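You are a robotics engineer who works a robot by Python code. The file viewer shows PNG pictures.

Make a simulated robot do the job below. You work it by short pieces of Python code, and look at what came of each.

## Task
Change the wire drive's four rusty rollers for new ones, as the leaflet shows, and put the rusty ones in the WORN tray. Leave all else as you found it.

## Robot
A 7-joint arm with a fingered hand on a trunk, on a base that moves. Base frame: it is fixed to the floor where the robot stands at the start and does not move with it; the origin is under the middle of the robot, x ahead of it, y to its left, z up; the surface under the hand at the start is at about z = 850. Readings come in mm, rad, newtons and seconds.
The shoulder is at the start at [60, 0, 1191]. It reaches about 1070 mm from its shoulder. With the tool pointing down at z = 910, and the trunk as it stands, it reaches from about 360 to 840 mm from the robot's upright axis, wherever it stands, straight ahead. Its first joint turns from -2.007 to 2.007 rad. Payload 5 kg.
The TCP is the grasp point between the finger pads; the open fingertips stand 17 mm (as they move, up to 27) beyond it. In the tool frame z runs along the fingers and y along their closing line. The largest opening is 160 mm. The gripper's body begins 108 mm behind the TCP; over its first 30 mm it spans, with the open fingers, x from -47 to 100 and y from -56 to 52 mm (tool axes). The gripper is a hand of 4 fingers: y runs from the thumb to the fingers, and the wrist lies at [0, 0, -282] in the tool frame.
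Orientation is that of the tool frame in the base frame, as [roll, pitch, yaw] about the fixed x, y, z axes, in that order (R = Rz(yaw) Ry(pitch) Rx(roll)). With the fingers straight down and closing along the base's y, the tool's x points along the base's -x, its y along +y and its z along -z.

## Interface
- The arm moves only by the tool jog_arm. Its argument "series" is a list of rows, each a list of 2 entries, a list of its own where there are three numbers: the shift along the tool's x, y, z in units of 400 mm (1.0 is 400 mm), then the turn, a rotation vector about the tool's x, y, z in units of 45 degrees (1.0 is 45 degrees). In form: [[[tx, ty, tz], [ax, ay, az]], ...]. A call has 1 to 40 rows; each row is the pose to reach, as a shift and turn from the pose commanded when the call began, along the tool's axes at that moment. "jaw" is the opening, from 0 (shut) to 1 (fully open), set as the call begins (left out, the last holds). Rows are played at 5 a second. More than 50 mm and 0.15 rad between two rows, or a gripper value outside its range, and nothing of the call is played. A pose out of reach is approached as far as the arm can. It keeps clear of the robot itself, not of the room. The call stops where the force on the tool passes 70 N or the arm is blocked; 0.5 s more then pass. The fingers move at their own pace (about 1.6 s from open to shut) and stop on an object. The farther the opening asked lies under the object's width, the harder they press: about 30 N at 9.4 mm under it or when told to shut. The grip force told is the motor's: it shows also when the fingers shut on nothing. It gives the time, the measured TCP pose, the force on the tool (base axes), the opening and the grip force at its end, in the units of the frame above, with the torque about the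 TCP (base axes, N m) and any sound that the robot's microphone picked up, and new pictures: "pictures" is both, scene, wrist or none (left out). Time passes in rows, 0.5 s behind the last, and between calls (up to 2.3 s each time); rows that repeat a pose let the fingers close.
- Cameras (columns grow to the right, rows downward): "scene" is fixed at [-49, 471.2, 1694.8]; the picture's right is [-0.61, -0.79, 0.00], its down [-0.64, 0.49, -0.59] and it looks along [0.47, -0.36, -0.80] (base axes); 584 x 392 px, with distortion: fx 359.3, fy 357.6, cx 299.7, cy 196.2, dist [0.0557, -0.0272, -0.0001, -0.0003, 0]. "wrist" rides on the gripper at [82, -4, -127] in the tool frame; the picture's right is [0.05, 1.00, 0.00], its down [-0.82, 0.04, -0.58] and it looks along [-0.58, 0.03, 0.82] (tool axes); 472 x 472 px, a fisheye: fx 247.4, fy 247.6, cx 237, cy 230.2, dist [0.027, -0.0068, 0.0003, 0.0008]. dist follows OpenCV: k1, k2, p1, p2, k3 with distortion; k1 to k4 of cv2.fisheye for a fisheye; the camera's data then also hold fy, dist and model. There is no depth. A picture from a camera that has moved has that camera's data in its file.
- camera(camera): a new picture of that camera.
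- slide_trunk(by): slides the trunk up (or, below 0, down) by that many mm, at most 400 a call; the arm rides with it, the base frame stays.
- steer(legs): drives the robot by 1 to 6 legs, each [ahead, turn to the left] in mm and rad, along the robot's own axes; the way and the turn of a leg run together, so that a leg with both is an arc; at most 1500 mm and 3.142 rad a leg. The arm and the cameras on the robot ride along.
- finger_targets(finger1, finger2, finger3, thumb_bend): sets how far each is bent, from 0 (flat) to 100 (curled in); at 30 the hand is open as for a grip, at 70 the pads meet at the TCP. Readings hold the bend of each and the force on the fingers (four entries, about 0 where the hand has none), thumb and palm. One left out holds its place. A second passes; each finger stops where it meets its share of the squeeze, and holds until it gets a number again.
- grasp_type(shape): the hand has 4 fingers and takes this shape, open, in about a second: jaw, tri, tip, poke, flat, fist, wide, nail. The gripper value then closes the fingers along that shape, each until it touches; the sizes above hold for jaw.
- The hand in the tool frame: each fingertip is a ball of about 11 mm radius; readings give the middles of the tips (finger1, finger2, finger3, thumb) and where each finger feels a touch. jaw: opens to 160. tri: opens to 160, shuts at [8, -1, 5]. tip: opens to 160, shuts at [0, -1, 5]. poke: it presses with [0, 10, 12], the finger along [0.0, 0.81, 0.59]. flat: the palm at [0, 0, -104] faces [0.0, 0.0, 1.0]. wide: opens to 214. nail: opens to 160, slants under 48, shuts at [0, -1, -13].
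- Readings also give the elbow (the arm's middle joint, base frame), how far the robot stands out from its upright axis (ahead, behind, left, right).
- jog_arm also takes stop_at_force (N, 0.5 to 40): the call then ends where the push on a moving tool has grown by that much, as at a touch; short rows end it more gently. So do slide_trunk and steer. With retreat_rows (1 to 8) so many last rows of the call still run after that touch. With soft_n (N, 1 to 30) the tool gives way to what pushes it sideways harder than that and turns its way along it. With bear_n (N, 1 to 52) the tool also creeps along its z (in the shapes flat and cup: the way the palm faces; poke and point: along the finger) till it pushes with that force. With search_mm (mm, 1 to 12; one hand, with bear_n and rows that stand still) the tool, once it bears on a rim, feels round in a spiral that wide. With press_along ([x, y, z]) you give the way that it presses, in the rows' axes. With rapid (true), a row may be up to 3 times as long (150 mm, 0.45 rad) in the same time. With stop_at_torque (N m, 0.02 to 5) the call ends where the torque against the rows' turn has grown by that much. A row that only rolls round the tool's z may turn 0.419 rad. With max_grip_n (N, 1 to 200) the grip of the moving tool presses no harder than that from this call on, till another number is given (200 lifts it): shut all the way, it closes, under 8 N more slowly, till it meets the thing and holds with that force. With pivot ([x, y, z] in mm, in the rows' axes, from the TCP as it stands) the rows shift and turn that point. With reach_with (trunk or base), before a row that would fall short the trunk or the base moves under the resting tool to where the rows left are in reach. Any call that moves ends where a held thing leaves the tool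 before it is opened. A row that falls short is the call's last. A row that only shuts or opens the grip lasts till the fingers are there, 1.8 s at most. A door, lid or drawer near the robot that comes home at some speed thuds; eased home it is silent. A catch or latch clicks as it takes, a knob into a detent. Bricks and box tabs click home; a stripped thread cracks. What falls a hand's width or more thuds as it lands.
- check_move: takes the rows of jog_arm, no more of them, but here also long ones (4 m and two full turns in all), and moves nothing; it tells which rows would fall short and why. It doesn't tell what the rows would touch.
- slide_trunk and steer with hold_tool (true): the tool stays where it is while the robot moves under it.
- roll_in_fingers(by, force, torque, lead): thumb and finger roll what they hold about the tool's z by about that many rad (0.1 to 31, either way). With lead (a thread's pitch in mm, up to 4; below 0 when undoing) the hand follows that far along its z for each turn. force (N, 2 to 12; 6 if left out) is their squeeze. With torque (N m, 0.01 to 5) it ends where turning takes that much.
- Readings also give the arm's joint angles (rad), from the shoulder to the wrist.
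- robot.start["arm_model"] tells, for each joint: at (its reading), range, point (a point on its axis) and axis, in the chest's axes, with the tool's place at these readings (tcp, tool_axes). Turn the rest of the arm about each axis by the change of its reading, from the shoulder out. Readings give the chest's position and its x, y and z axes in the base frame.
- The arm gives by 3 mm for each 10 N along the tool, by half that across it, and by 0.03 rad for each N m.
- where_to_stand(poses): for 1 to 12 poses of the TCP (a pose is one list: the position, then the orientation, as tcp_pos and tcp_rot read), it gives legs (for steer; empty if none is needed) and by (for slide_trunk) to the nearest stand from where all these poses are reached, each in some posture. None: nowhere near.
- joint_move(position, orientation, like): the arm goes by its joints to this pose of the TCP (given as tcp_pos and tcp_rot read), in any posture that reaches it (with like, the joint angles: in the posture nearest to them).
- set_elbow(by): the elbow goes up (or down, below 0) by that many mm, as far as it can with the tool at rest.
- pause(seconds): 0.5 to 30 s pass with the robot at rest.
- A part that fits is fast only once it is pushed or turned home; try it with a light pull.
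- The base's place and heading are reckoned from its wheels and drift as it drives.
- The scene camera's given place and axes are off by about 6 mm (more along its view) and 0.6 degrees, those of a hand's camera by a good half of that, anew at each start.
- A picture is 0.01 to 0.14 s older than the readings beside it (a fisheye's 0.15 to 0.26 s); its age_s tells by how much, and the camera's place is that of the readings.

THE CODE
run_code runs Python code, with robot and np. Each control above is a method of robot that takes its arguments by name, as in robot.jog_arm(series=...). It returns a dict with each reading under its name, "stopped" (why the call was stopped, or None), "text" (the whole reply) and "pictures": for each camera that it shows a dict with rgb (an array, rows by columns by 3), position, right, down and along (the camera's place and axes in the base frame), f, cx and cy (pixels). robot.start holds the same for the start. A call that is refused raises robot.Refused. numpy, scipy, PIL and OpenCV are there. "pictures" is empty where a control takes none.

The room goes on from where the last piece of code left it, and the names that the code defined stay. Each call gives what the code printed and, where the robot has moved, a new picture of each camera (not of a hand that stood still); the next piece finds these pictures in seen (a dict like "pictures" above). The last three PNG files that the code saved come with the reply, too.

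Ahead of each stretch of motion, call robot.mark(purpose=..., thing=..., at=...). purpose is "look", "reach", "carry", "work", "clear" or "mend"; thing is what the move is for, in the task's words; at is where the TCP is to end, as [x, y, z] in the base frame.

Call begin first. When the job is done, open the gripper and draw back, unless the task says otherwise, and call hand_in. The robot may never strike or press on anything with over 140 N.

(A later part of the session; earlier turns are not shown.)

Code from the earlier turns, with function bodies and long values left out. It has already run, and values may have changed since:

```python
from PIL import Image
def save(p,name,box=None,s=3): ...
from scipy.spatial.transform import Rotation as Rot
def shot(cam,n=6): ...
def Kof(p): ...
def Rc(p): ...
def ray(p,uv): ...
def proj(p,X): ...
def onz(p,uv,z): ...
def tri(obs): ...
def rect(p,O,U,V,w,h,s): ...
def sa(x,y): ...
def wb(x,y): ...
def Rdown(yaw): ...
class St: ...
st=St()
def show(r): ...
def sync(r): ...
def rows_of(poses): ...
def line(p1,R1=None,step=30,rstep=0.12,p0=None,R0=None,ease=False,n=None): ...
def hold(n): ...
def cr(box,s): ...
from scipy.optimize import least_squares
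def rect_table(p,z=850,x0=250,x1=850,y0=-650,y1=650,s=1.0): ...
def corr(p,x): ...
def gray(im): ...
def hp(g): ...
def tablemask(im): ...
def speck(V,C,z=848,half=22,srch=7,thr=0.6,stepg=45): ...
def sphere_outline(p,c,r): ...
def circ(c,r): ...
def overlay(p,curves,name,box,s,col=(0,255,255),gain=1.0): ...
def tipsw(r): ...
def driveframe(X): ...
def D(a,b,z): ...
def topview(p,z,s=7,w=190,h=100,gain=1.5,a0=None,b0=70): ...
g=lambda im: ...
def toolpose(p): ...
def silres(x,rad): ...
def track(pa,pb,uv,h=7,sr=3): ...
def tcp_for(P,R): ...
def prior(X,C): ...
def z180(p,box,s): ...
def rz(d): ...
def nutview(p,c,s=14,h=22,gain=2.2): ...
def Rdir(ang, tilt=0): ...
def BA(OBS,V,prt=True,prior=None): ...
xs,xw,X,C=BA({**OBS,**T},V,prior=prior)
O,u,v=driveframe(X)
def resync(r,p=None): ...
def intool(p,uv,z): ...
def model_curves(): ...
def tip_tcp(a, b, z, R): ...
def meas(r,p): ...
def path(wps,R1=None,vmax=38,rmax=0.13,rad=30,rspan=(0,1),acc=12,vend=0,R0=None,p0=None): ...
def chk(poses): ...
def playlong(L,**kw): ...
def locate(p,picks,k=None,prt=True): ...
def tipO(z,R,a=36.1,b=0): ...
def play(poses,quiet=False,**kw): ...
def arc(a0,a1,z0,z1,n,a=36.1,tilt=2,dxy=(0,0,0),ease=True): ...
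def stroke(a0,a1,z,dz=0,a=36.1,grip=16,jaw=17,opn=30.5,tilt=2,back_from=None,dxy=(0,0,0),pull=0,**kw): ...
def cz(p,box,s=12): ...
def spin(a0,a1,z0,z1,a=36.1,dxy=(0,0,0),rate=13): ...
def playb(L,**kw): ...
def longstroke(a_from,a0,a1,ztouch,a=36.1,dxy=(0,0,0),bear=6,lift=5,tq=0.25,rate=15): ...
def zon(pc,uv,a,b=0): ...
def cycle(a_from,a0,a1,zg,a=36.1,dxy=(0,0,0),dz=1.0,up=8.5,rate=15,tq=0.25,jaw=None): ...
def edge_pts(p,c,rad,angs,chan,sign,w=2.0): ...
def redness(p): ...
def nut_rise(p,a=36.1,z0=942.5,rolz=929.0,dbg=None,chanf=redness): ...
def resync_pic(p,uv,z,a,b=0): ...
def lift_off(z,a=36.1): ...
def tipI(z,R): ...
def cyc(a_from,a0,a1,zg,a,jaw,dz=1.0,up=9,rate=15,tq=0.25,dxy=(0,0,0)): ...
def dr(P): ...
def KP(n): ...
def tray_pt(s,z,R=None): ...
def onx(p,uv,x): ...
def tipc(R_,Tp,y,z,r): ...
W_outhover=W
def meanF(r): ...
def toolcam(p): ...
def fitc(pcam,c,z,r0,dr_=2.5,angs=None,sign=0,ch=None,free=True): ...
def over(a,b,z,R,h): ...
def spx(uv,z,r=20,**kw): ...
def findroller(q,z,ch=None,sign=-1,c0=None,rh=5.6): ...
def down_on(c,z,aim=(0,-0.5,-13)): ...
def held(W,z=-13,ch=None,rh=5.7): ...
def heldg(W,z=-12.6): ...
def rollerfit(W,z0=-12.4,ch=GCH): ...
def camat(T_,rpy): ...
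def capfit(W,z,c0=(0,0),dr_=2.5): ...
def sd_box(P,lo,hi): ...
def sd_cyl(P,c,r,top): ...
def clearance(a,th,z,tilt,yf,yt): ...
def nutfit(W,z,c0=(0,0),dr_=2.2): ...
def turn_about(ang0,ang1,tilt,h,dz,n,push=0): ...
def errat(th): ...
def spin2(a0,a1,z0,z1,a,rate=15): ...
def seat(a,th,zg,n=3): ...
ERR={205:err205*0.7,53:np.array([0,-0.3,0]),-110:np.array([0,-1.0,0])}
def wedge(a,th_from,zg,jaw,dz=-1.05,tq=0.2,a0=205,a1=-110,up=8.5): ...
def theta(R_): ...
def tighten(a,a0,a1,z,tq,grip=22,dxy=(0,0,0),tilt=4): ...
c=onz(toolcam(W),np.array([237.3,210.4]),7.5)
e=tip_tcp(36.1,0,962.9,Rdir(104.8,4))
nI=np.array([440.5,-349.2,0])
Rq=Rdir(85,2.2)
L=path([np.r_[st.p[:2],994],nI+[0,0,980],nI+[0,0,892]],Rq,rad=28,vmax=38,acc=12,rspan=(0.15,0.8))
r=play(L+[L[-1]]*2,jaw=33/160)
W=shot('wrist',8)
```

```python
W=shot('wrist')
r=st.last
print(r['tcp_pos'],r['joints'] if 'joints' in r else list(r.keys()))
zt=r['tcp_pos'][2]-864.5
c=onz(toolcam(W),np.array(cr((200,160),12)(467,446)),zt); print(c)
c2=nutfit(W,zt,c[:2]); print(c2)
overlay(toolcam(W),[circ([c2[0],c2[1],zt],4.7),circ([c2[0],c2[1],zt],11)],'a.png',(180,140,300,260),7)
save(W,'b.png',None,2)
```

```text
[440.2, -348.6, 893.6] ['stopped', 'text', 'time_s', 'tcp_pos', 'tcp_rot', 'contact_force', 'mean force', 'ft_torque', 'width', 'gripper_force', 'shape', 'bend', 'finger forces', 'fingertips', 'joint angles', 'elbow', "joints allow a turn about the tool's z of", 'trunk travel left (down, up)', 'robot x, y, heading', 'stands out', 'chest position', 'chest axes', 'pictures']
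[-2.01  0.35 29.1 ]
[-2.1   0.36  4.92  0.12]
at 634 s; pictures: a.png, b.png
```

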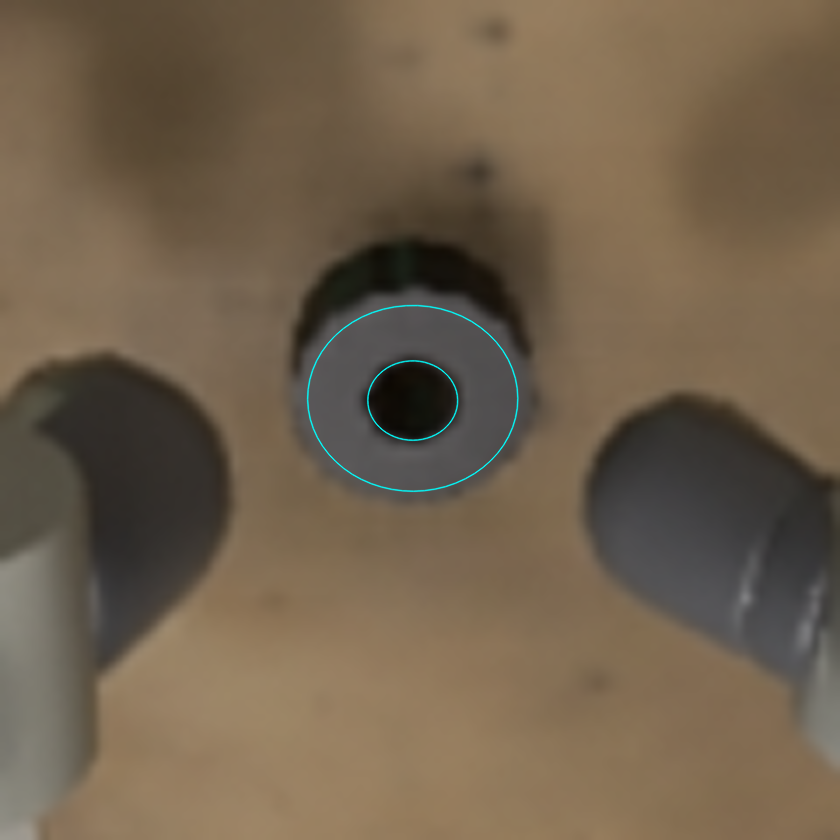

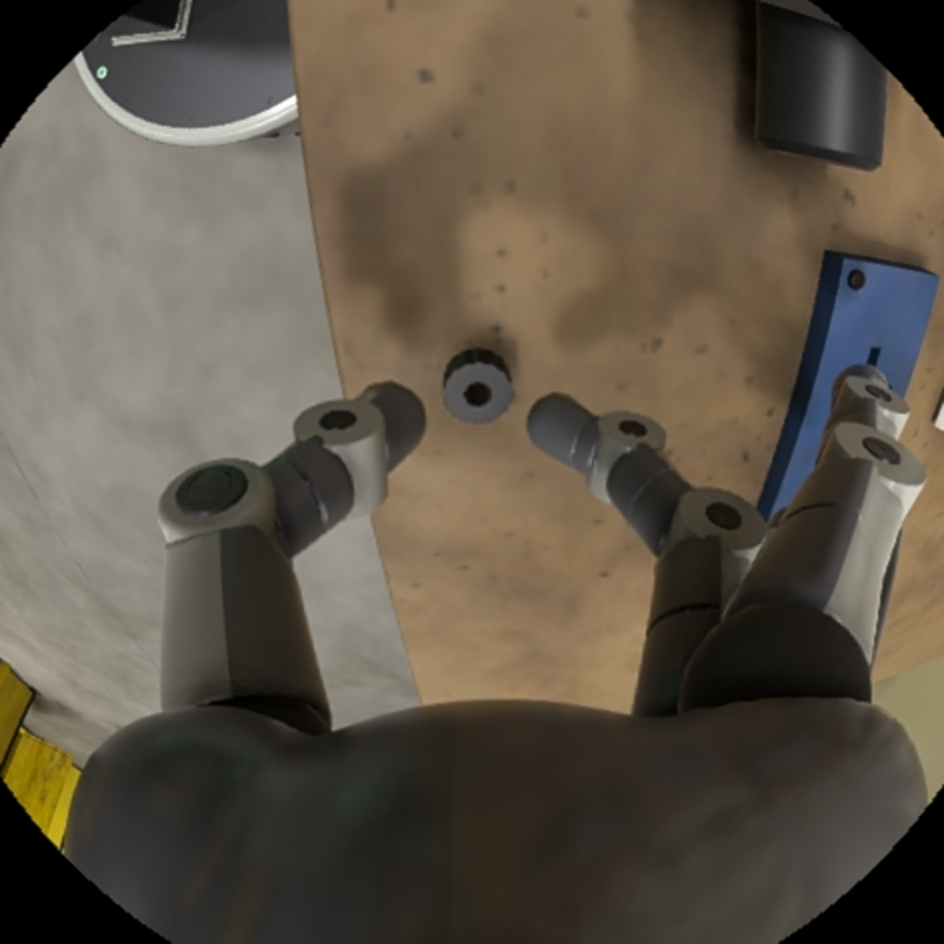

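```python
print(r['fingertips'])
e=st.p+st.R.apply([c2[0],c2[1],zt])-Rq.apply([0,-0.5,5]); print(e)
robot.mark(purpose='reach',thing='thumb nut for the IN shaft',at=[float(e[0]),float(e[1]),870.0])
r=play(line([e[0],e[1],877],Rq,n=3,ease=True),quiet=True)
r=play(line([e[0],e[1],864.5],Rq,n=5),stop_at_force=2.5,quiet=True)
W=shot('wrist')
c3=nutfit(W,5.5,(0,-0.5)); print(c3, st.p)
overlay(toolcam(W),[circ([c3[0],c3[1],5.5],4.7),circ([c3[0],c3[1],5.5],12.5)],'a.png',(170,150,310,290),6)
```

```text
[[30.0, 124.1, -13.3], [0.0, 27.4, 6.0], [-30.2, 122.8, -12.9], [-0.8, -29.1, 4.1]]
[ 442.63 -350.95  867.95]
t 635.3 pos [ 441.1 -349.2  877.8] F [-0.4  0.4 -0.1] Tz -0.04 w 33.5 ff [0.0, 0.0, 0.1, 0.1, 0.1, 0.0] None None []
t 636.8 pos [ 440.5 -350.   871. ] F [ 0.  -0.2  1.6] Tz 0.03 w 33.0 ff [0.0, 0.0, 0.1, 0.0, 2.1, 0.0] [None, None, None, [-3.6, -32.2, 18.6]] stopped in row 5: the force on the tool changed by as much as was asked; the commanded pose now lies on the row's line, as far along as the tool got []
[1.74 0.29 4.89 0.1 ] [ 442.63 -350.95  871.  ]
at 637 s; pictures: scene, wrist, a.png
```

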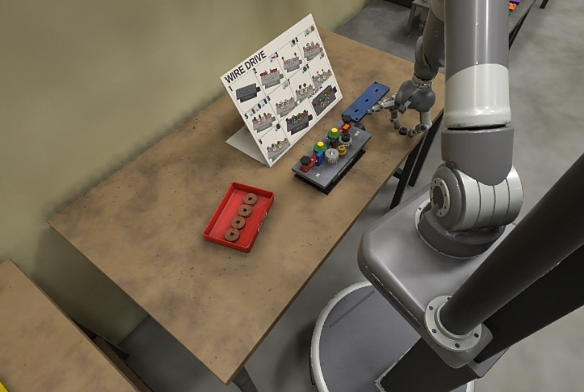

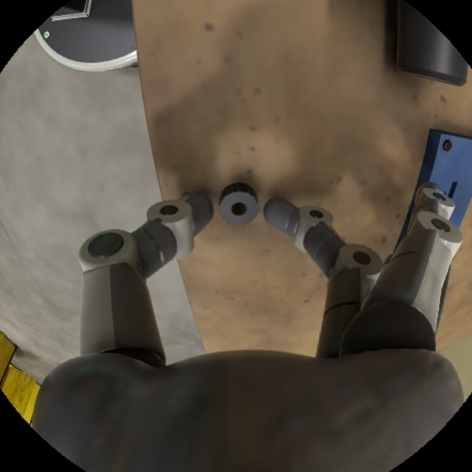

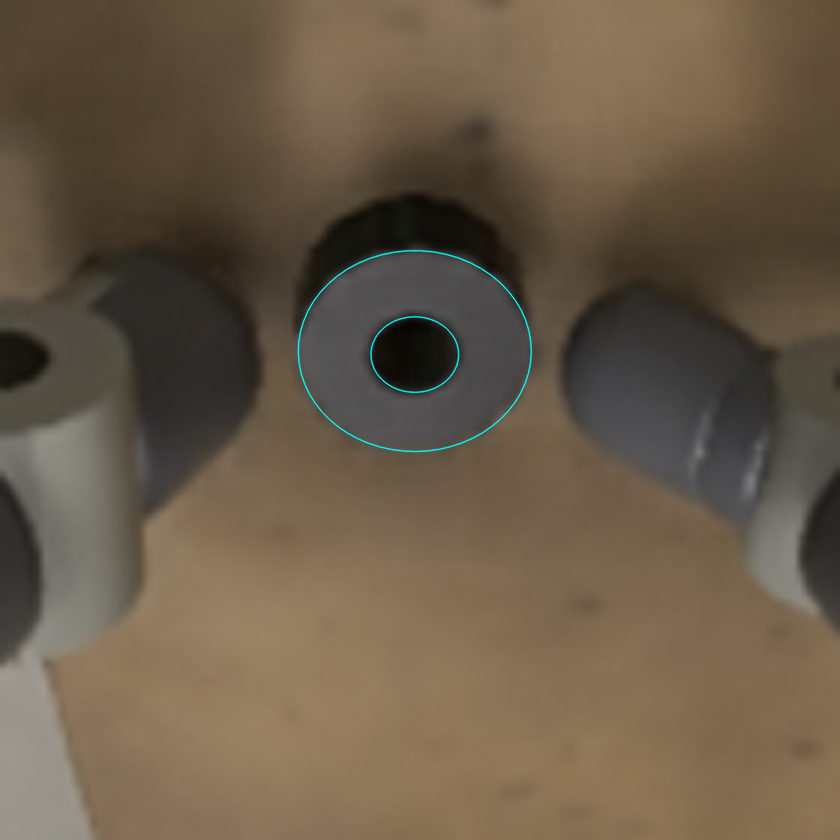

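```python
p1=st.p+st.R.apply([1.4,-0.8,0]); p1[2]=st.p[2]-1.0
r=play(line(p1,n=2)+[(p1,st.R)],quiet=True)
W=shot('wrist'); c3=nutfit(W,5.5,(0,-0.5)); print(c3)
r=play(hold(5),jaw=14/160,max_grip_n=10,quiet=True)
W=shot('wrist'); c3=nutfit(W,5.5,(0,-0.5)); print(c3, r['gripper_force'], r['fingertips'])
overlay(toolcam(W),[circ([c3[0],c3[1],5.5],4.7),circ([c3[0],c3[1],5.5],12.5)],'a.png',(170,150,310,290),6)
```

```text
t 637.7 pos [ 440.6 -349.3  869.6] F [ 1.3 -0.4  2.6] Tz 0.0 w 33.6 ff [0.0, 0.0, 0.0, 0.1, 2.9, 0.0] [None, None, None, [-2.1, -32.4, 18.1]] None []
[1.   1.33 4.88 0.09]
t 640.0 pos [ 438.9 -349.2  869.8] F [-0.4 -0.2  3.1] Tz 0.04 w 22.9 ff [0.0, 7.9, 0.0, 0.0, 10.6, 0.1] [None, [1.5, 13.9, 6.2], None, [-0.8, -17.1, 8.5]] None []
[ 0.29 -0.49  4.85  0.14] 9.6 [[30.5, 96.5, 4.2], [-0.3, 20.0, 6.2], [-30.4, 101.4, 1.7], [0.2, -24.7, 3.9]]
at 640 s; pictures: scene, wrist, a.png
```

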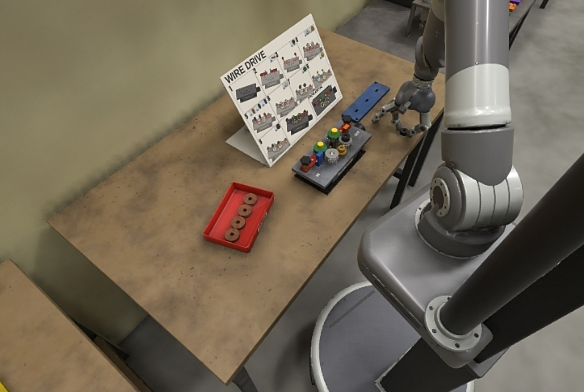

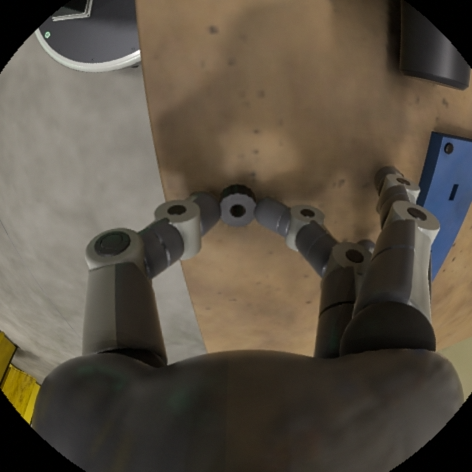

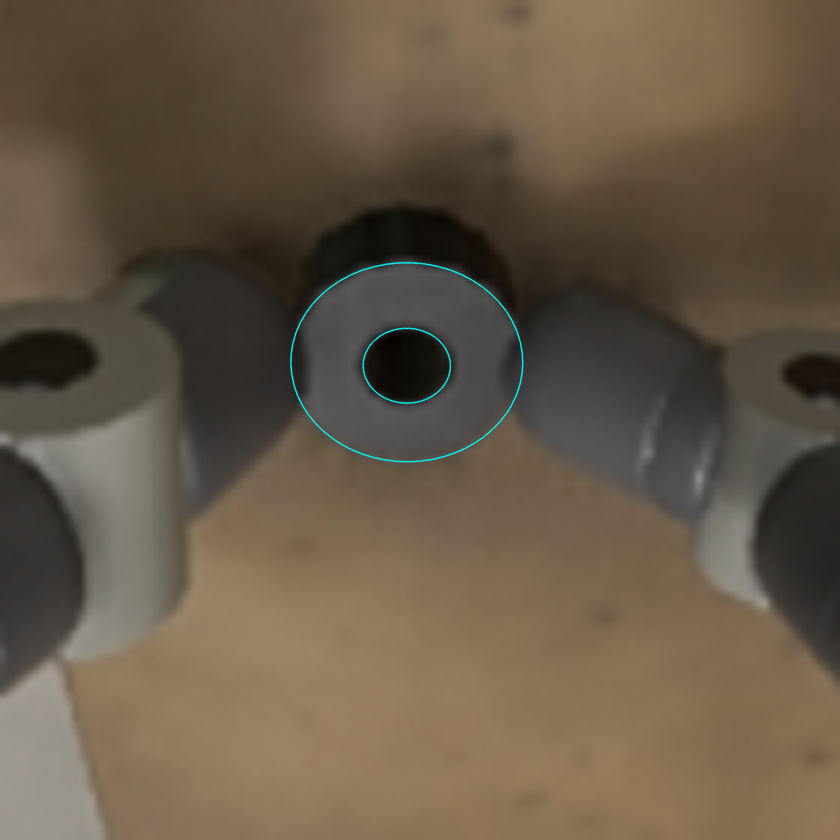

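```python
robot.mark(purpose='carry',thing='thumb nut to the IN shaft',at=[float(x) for x in D(-36.1,0,967)])
L=line(st.p+[0,0,24],n=4,ease=True)
r=play(L+[L[-1]],quiet=True)
W=shot('wrist'); c3=nutfit(W,6,(0,-1)); print(c3, r['gripper_force'], r['fingertips'], r['joint angles'])
overlay(toolcam(W),[circ([c3[0],c3[1],6],4.7),circ([c3[0],c3[1],6],12.5),circ([c3[0],c3[1],20.5],12.5)],'a.png',(170,150,310,290),6)
```

```text
t 641.2 pos [ 440.1 -347.8  895.1] F [-0.5  0.4 -0.2] Tz -0.02 w 22.9 ff [0.1, 7.9, 0.1, 0.0, 7.9, 0.0] [None, [0.4, 12.7, 6.2], None, [-0.5, -13.3, 4.9]] None []
[-0.02 -0.47  4.89  0.13] 10.0 [[29.6, 94.8, 5.2], [0.0, 20.9, 5.5], [-30.3, 97.2, 4.0], [0.2, -24.7, 3.9]] [0.518, 0.651, -0.293, 1.929, 0.199, 0.693, -1.419]
at 641 s; pictures: scene, wrist, a.png
```

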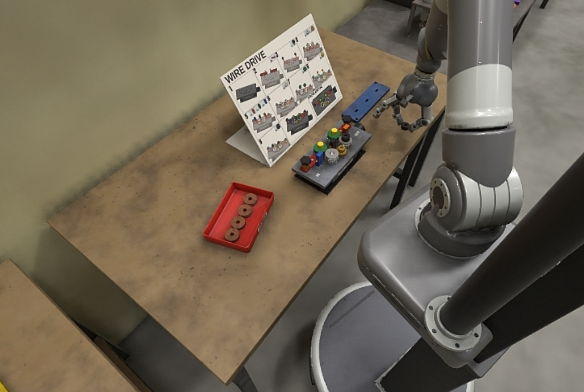

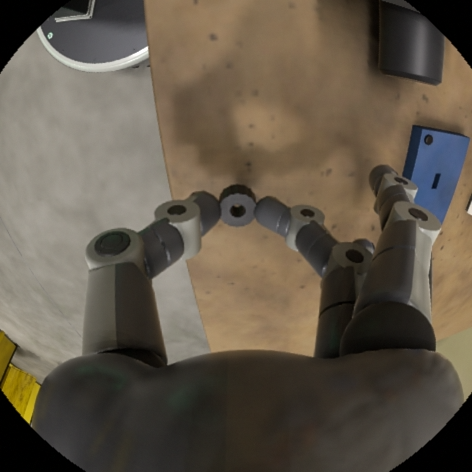

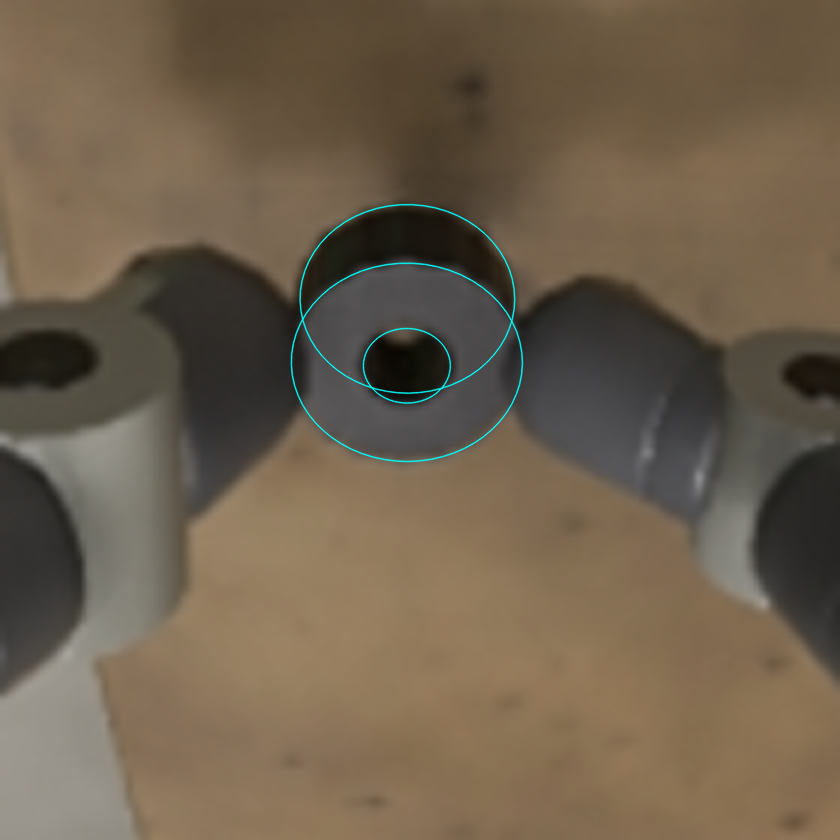

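```python
a=-36.1; nut=np.array([0,-0.5,6.0])
R1=Rdir(124,2.5); e=over(a,0,979,R1,nut)
wp=[np.r_[st.p[:2]+0.12*(e[:2]-st.p[:2]),1003], np.r_[e[:2],1003], e]
L=path(wp,R1,vmax=32,rad=45,rspan=(0.15,0.85),acc=8)
print(len(L)); print(np.round([np.r_[(q[0]-O)@u,(q[0]-O)@v,q[0][2],theta(q[1])] for q in L],0))
print(chk(L))
```

```text
16
[[ 258.  -95.  900.   85.]
 [ 253.  -93.  914.   85.]
 [ 246.  -91.  935.   85.]
 [ 237.  -88.  962.   86.]
 [ 222.  -83.  988.   90.]
 [ 195.  -75. 1002.   94.]
 [ 165.  -65. 1003.   99.]
 [ 136.  -55. 1003.  105.]
 [ 106.  -46. 1003.  110.]
 [  76.  -36. 1003.  115.]
 [  47.  -27. 1003.  120.]
 [  17.  -17. 1003.  123.]
 [ -10.   -8. 1002.  124.]
 [ -29.   -2.  995.  124.]
 [ -36.    0.  985.  124.]
 [ -36.    0.  979.  124.]]
check: every row is in reach
fingertips at the last pose, as now bent (base frame): [[496.0, 53.0, 976.0], [470.0, -22.0, 972.0], [543.0, 15.0, 977.0], [441.0, -56.0, 972.0]]
None
at 641 s; pictures: scene, wrist
```

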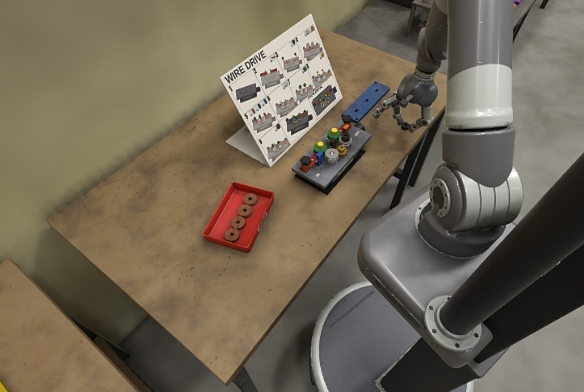

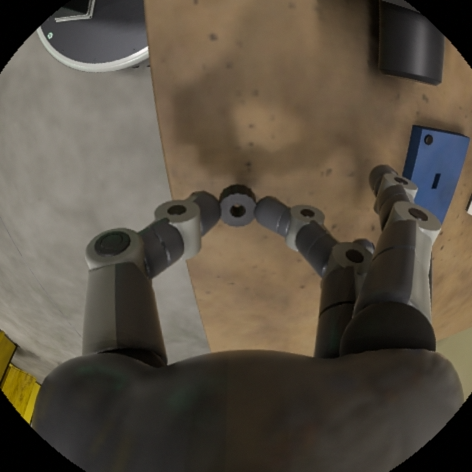

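```python
L=path(wp,R1,vmax=28,rad=45,rspan=(0.15,0.85),acc=6)
r=play(L+[L[-1]]*2,quiet=True)
W=shot('wrist'); c3=nutfit(W,6,(0,-1)); print(c3, r['gripper_force'], r['fingertips'], r['joint angles'], r["joints allow a turn about the tool's z of"])
Wc=corr(W,xw)
names=['pinI','pinO','shI','shO','hub','nutI','nutO','yelI','yelO','IN','OUT','pON','pIN']
for n in names: print(n,KP(n),np.round(proj(Wc,KP(n)[None])[0],1))
save(W,'b.png',None,2)
```

```text
t 645.3 pos [456.2 -38.3 976.1] F [-0.8 -0.1 -0.3] Tz 0.0 w 22.9 ff [0.0, 7.8, 0.0, 0.0, 7.6, 0.0] [None, [1.2, 13.5, 6.4], None, [-1.1, -13.2, 4.7]] None []
[-0.41 -0.96  3.99  0.22] 9.8 [[29.6, 94.8, 5.2], [0.5, 20.7, 6.0], [-30.3, 97.2, 4.0], [0.2, -24.7, 3.9]] [0.04, 0.251, -0.087, 2.281, -0.075, 0.686, -1.239] [6.283, -2.618]
pinI [494.09 -28.31 948.5 ] [278.  221.4]
pinO [513.29 -97.7  948.5 ] [226.1 275.3]
shI [454.74 -39.1  949.3 ] [235.8 195. ]
shO [ 474.   -108.68  949.3 ] [186.9 257.2]
hub [454.73 -76.56 939.6 ] [199.2 216.2]
nutI [454.74 -39.1  953.9 ] [236.  198.1]
nutO [ 474.   -108.68  953.9 ] [186.3 260.8]
yelI [494.28 -28.26 954.3 ] [279.5 225.8]
yelO [513.49 -97.65 954.3 ] [226.3 280. ]
IN [434.55  27.93 911.93] [285.5 107.7]
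OUT [ 490.65 -175.38  911.89] [161.2 271.3]
pON [ 459.02 -208.85  910.64] [124.  267.8]
pIN [390.31  39.32 911.65] [262.9  53.3]
at 645 s; pictures: scene, wrist, b.png
```

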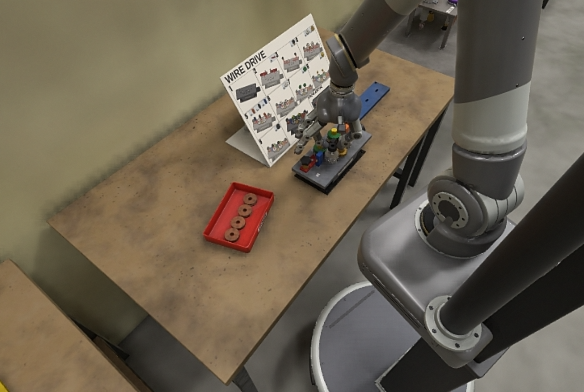

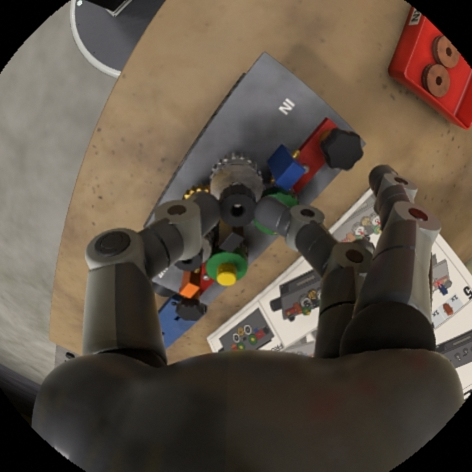

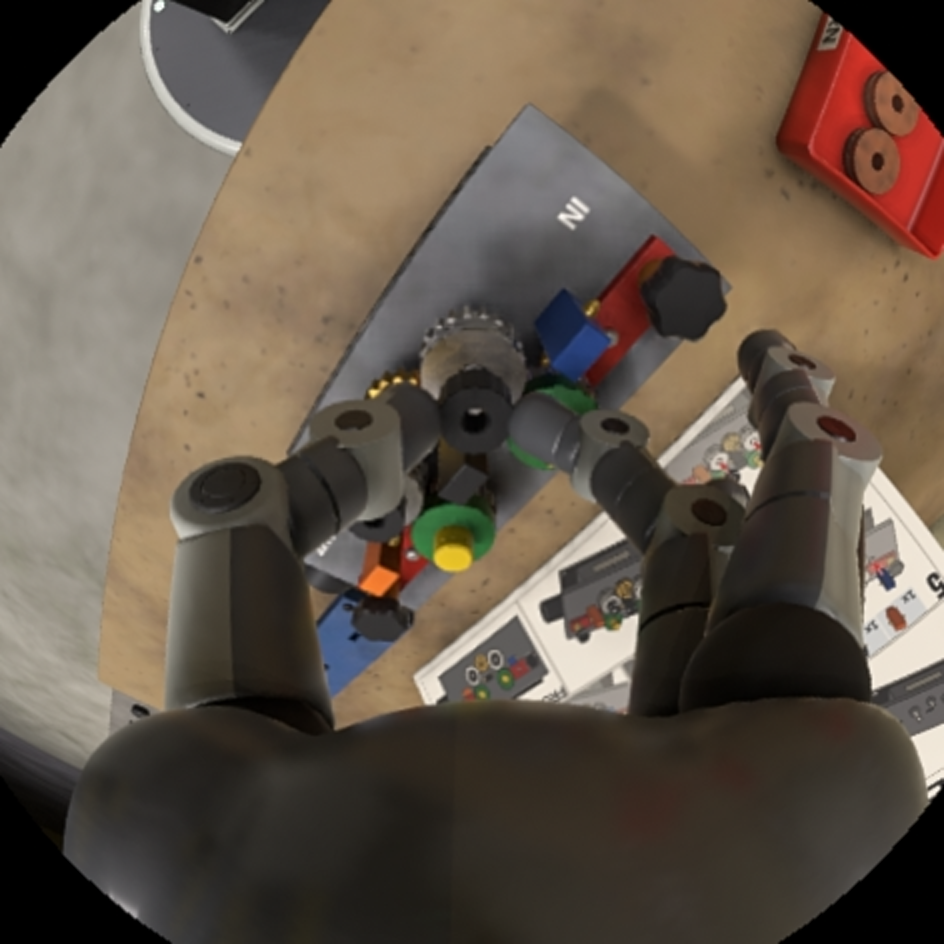

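```python
save(W,'a.png',(190,140,310,300),6)
save(W,'b.png',(240,40,320,130),10)
print(st.p)
```

```text
[454.89 -38.92 979.  ]
at 645 s; pictures: a.png, b.png
```

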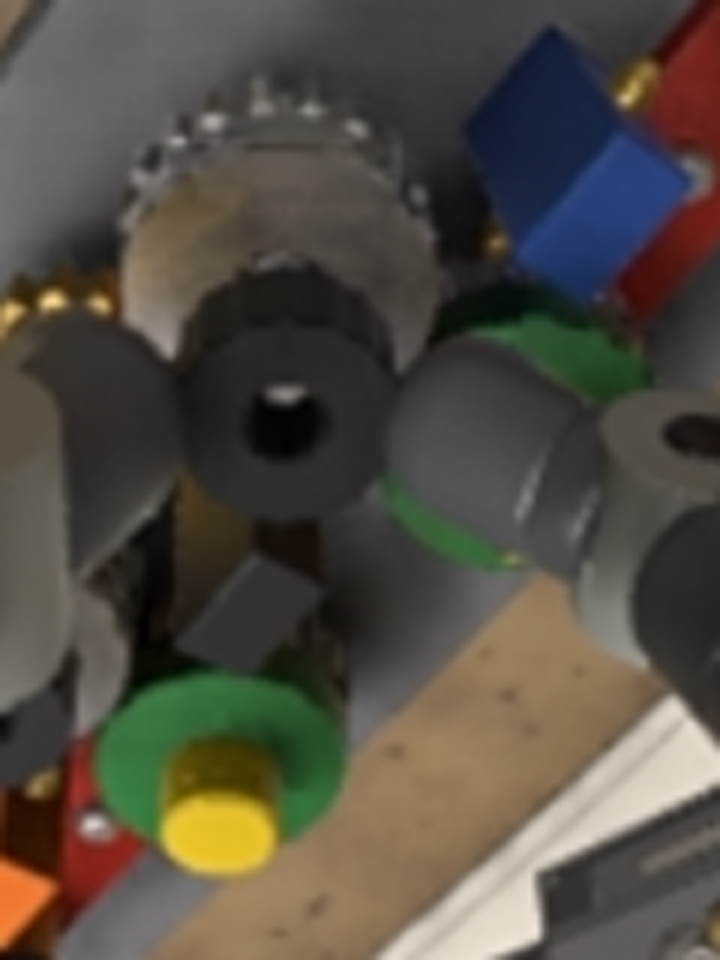

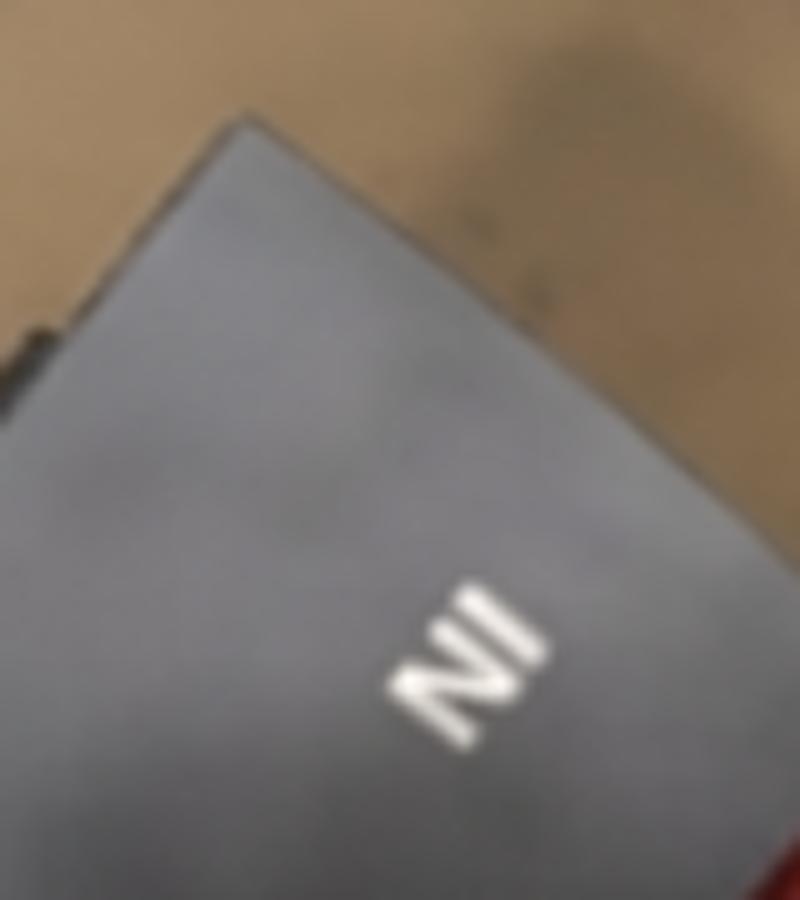

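```python
ka=cr((190,140),6); kb=cr((240,40),10)
picks={'yelO':ka(219,832),(-80,14.5,954):ka(615,125),(-80,26.3,954):ka(692,180),(-60,26.3,954):ka(588,302),(-60,14.5,954):ka(515,250),(-10,14.5,954):ka(258,550),(-10,26.3,954):ka(323,595),(10,14.5,954):ka(177,640),'pIN':kb(248,114),'IN':kb(470,667)}
T,R,pc=locate(W,picks)
tc=toolcam(W)
c3=fitc(tc,(0,-0.7),6,12.5,dr_=1.5,angs=np.r_[140:221:8],sign=1,free=False); print('rear edge',c3)
c4=fitc(tc,(0,-0.7),6,4.7,dr_=1.5,angs=np.r_[60:301:10],sign=1); print('hole',c4)
rl=fitc(pc,D(a,0,0)[:2],940.4,20,dr_=2,sign=-1,angs=np.arange(60,230,6)); print('roller',rl,D(a,0,0))
im1=overlay(pc,[circ(D(a,0,940.4),20),circ(D(a,0,949.3),4),circ(D(36,41,954.3),7),circ(D(36,40.7,940.4),20)],None,(190,140,310,300),6,gain=1.4)
im2=overlay(tc,[circ([0,-0.7,6],4.7),circ([0,-0.7,6],12.5),circ([0,-0.7,20.5],12.5)],None,(190,140,310,300),6,gain=1.6)
Image.fromarray(np.hstack([im1,im2])).save('a.png')
```

```text
res [[0.7, 0.2], [1.2, -0.5], [0.8, 0.2], [-0.7, 0.8], [-1.0, 0.5], [-0.4, -0.8], [1.1, -1.4], [-1.2, 0.8], [-0.4, 0.6], [-0.1, -0.3]] 
tool [456.31 -40.38 976.39] drive uv [-34.44   1.17] pic [455.54 -39.04 975.93] true-cmd [ 1.41 -1.47 -2.61] rpy [  2.26  -0.06 -41.01]
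rear edge [ 0.53 -0.62 12.5   0.8 ]
hole [-0.24 -0.95  4.08  0.17]
roller [454.6  -39.32  19.99   0.68] [454.74 -39.1    0.  ]
at 645 s; pictures: a.png
```

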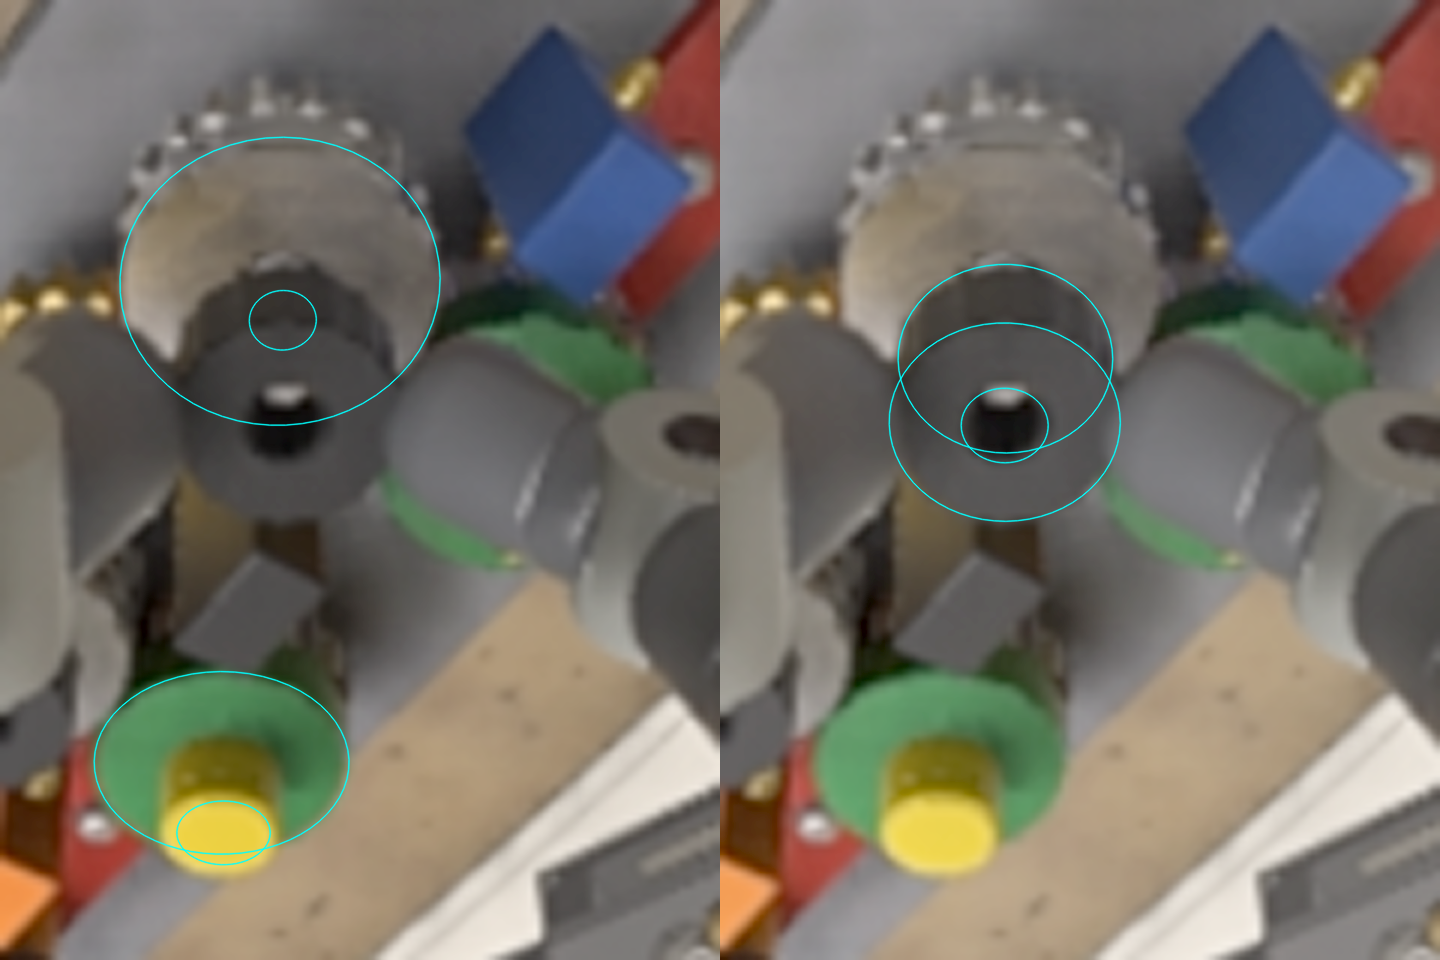

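```python
W=shot('wrist',12)
save(g(W['rgb']),'a.png',(200,145,275,235),12)
picks2={'yelO':ka(219,832),'pIN':kb(248,114),'IN':kb(470,667)}
T2,R2,pc2=locate(W,picks2)
for nm,pcx in(('all',pc),('three',pc2)):
    pcx=dict(pcx); pcx['rgb']=W['rgb']
    print(nm,'green O',fitc(pcx,D(36,40.7,0)[:2],940.4,19.7,dr_=1.5,ch=(-1,2,-1),sign=-1,angs=np.r_[0:200:6,330:360:6]),D(36,40.7,0))
    print(nm,'yel O',fitc(pcx,D(36,40.7,0)[:2],954.3,8.8,dr_=1.5,ch=(1,1,-1),sign=-1),D(36,40.7,0))
overlay(pc2,[circ(D(a,0,940.4),19.7),circ(D(a,0,949.3),4),circ(D(36,41,954.3),8.8),circ(D(36,40.7,940.4),19.7),circ(D(-36,40.7,940.4),19.7)],'b.png',(190,140,310,300),6,gain=1.4)
```

```text
res [[0.2, 0.2], [-0.2, 0.3], [0.0, -0.4]] 
tool [456.56 -40.34 976.14] drive uv [-34.42   1.42] pic [455.54 -39.04 975.93] true-cmd [ 1.67 -1.42 -2.86] rpy [  2.23  -0.1  -40.85]
all green O [513.07 -98.35  20.16   0.34] [513.2  -97.73   0.  ]
all yel O [513.14 -98.25   8.81   0.19] [513.2  -97.73   0.  ]
three green O [513.31 -98.05  20.13   0.36] [513.2  -97.73   0.  ]
three yel O [513.4  -97.96   8.8    0.19] [513.2  -97.73   0.  ]
at 645 s; pictures: a.png, b.png
```

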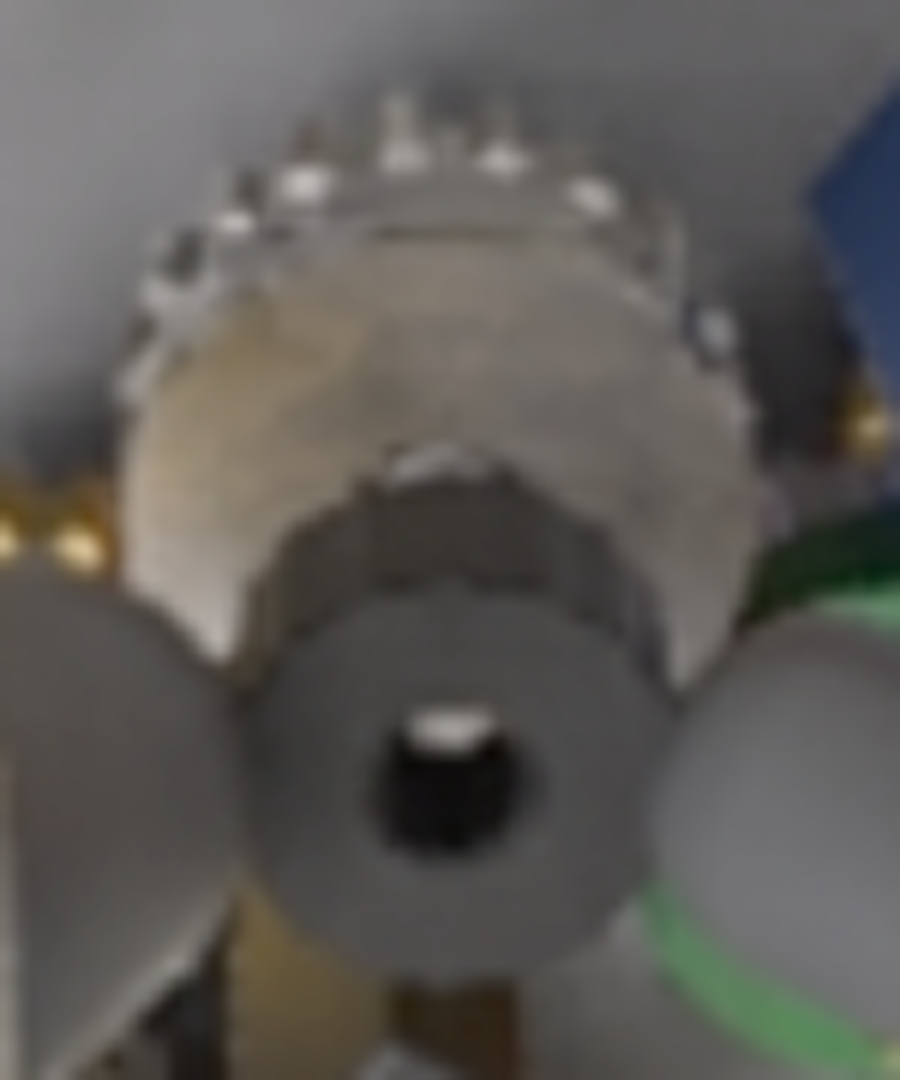

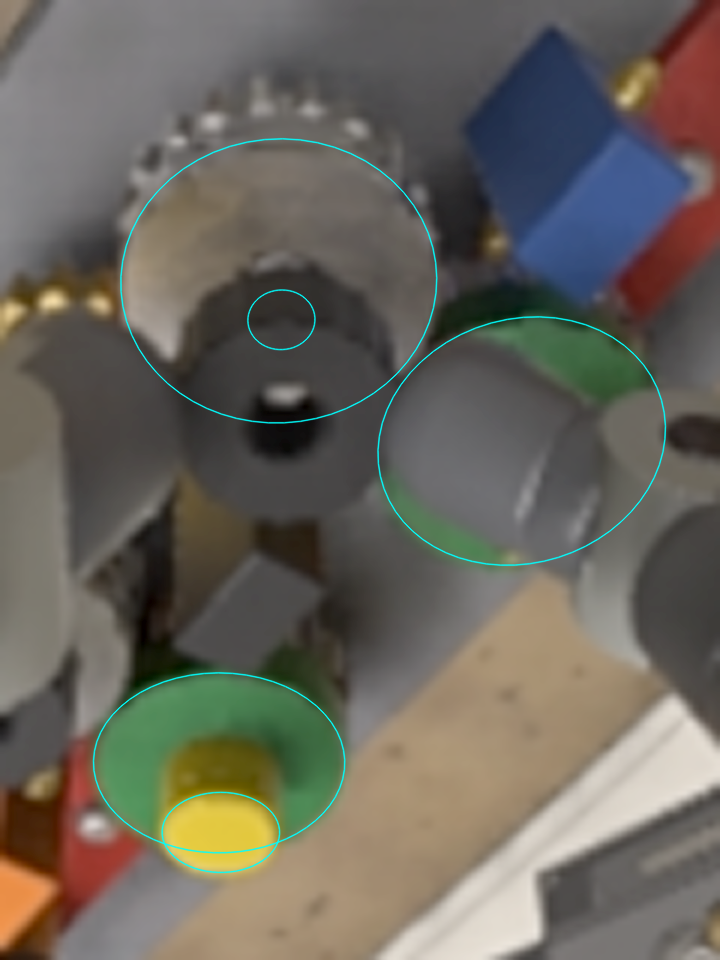

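```python
pc2=dict(pc2); pc2['rgb']=W['rgb']
k12=cr((200,145),12)
pts=np.array([k12(*q) for q in [(450,238),(330,258),(240,300),(165,380),(122,480),(122,560),(560,258),(640,298),(715,375),(755,460),(758,540),(735,615)]])
for z in(940.4,941.4,942.4):
    P=onz(pc2,pts,z)[:,:2]; s=least_squares(lambda x:np.linalg.norm(P-x[:2],axis=1)-x[2],np.r_[D(a,0,0)[:2],20]); print(z,s.x,R2.inv().apply(np.r_[s.x[:2]-D(a,0,0)[:2],0]),np.round(s.fun,1))
im1=overlay(pc2,[circ(D(a,0,940.4),20),circ(D(a,0,940.4),6),circ(D(a,0,928.4),20),circ(D(36.1,0,940.4),20),circ(D(36.1,0,954),12.5),circ(D(36.1,0,954),4.7)],'a.png',(165,145,275,285),8,gain=1.5)
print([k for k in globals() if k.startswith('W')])
```

```text
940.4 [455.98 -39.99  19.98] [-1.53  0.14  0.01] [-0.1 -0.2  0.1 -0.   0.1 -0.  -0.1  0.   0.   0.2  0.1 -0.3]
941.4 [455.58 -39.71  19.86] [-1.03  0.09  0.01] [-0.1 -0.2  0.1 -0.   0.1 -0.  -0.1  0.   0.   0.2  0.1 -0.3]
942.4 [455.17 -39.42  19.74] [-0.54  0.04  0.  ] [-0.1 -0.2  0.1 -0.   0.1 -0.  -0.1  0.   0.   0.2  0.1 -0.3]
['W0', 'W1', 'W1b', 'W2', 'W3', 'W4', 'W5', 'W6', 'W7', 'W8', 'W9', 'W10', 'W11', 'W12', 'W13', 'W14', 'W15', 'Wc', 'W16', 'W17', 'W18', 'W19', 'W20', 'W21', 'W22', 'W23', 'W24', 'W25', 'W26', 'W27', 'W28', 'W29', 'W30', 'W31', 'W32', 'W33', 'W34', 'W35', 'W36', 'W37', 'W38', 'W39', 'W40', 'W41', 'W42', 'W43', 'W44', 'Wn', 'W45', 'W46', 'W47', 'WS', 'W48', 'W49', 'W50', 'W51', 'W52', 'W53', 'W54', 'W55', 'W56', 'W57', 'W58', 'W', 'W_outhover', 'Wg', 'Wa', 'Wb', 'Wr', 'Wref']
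at 645 s; pictures: a.png
```

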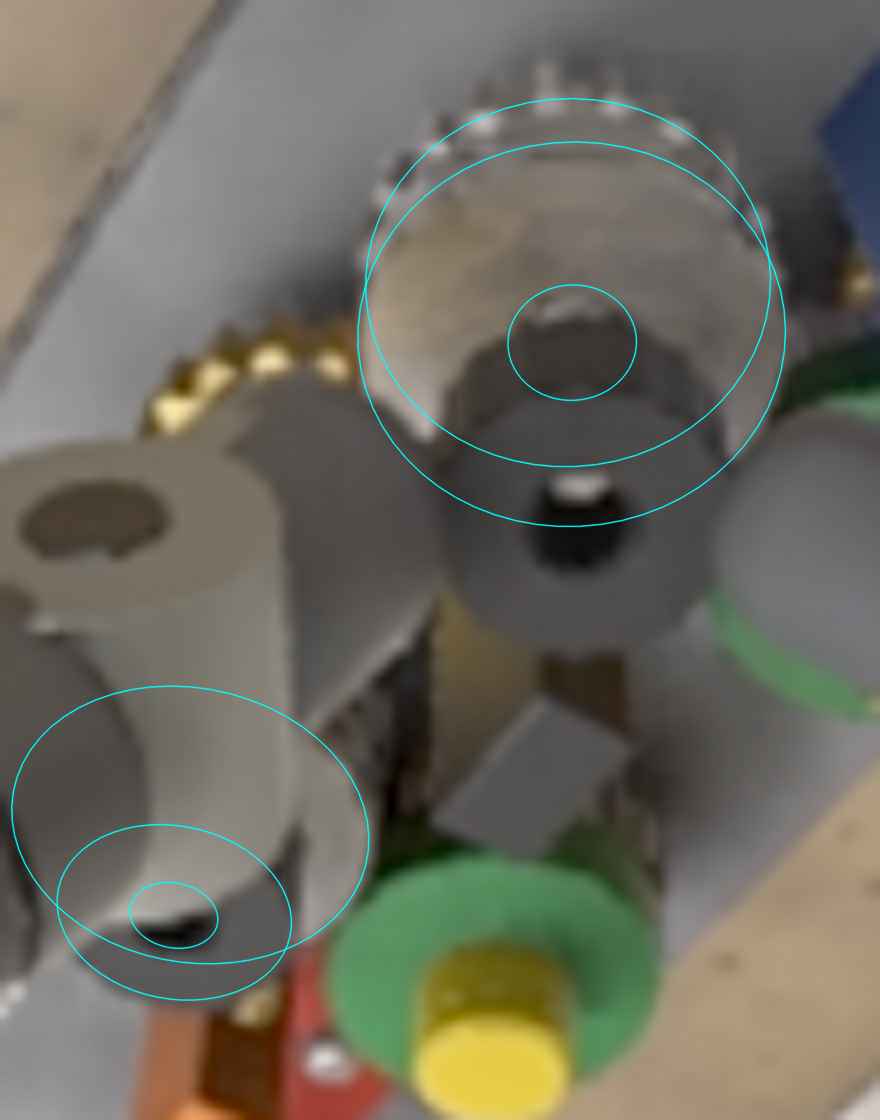

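```python
Wo=corr(W_outhover,xw)
print(toolpose(W_outhover)[0])
im1=overlay(Wo,[circ(D(36.1,0,940.4),20),circ(D(36.1,0,940.4),6),circ(D(36,40.7,940.4),20),circ(D(-36,40.7,940.4),20),circ(D(-36.1,0,940.4),20)],'a.png',(190,90,340,270),6,gain=1.5)
```

```text
[ 473.7  -110.07  973.55]
at 645 s; pictures: a.png
```

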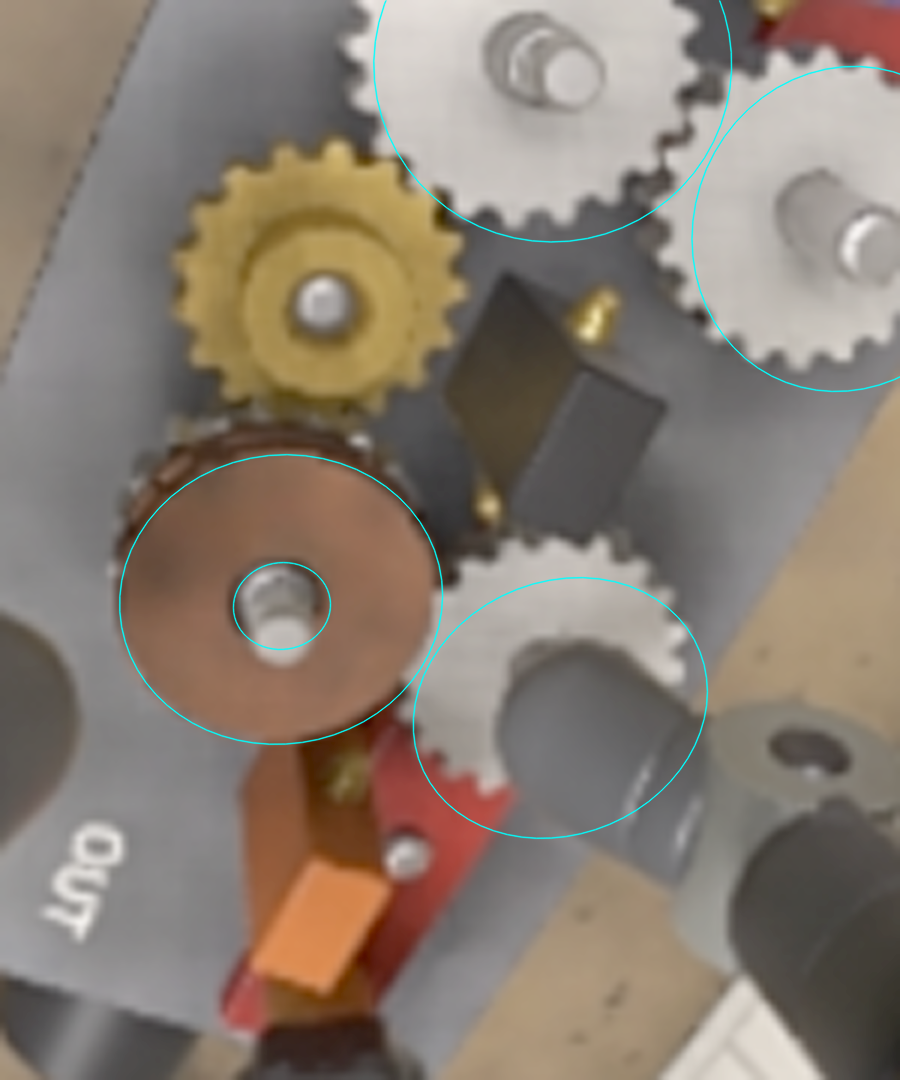

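```python
nut=np.array([-0.1,-0.8,6.0])
SH=np.array([455.75,-39.8,0]); dSH=SH-D(a,0,0); print(dSH)
st.p=T2.copy(); st.R=R2
print('nut now',st.p+st.R.apply(nut))
R1=Rdir(124,2.3); e=over(a,0,972,R1,nut)+dSH; print(e-st.p, (st.R.inv()*R1).as_rotvec(degrees=True))
r=play(line(e,R1,n=2),quiet=True)
r=play(line(np.r_[e[:2],963],n=6),stop_at_force=2.5,quiet=True)
print(st.p)
W=shot('wrist',8); tc=toolcam(W)
c4=fitc(tc,(0,-0.7),6,4.7,dr_=1.5,angs=np.r_[60:301:10],sign=1); print('hole',c4)
im1=overlay(tc,[circ([0,-0.7,6],4.7),circ([0,-0.7,6],12.5),circ([0,-0.7,20.5],12.5)],None,(190,150,290,270),7,gain=1.6)
im2=overlay(tc,[],None,(190,150,290,270),7,gain=1.6)
Image.fromarray(np.hstack([im1,im2])).save('a.png')
```

```text
[ 1.01 -0.7   0.  ]
nut now [456.27 -40.84 970.11]
[-0.52  1.03 -4.14] [-0.07  0.11 -0.32]
t 646.0 pos [456.3 -36.2 973.5] F [ 0.3 -0.1 -1.1] Tz 0.01 w 22.9 ff [0.0, 7.8, 0.0, 0.0, 7.7, 0.1] [None, [0.3, 12.5, 6.1], None, [-1.0, -13.4, 4.5]] None []
t 647.8 pos [455.9 -37.4 966.2] F [-0.7 -0.1  0.5] Tz -0.03 w 23.2 ff [0.0, 8.2, 0.0, 0.1, 8.8, 0.1] [None, [0.7, 11.8, 6.4], None, [-1.1, -13.9, 5.4]] stopped in row 6: the force on the tool changed by as much as was asked; the commanded pose now lies on the row's line, as far along as the tool got []
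[456.04 -39.31 966.15]
hole [-0.01 -0.81  4.26  0.16]
at 648 s; pictures: scene, wrist, a.png
```

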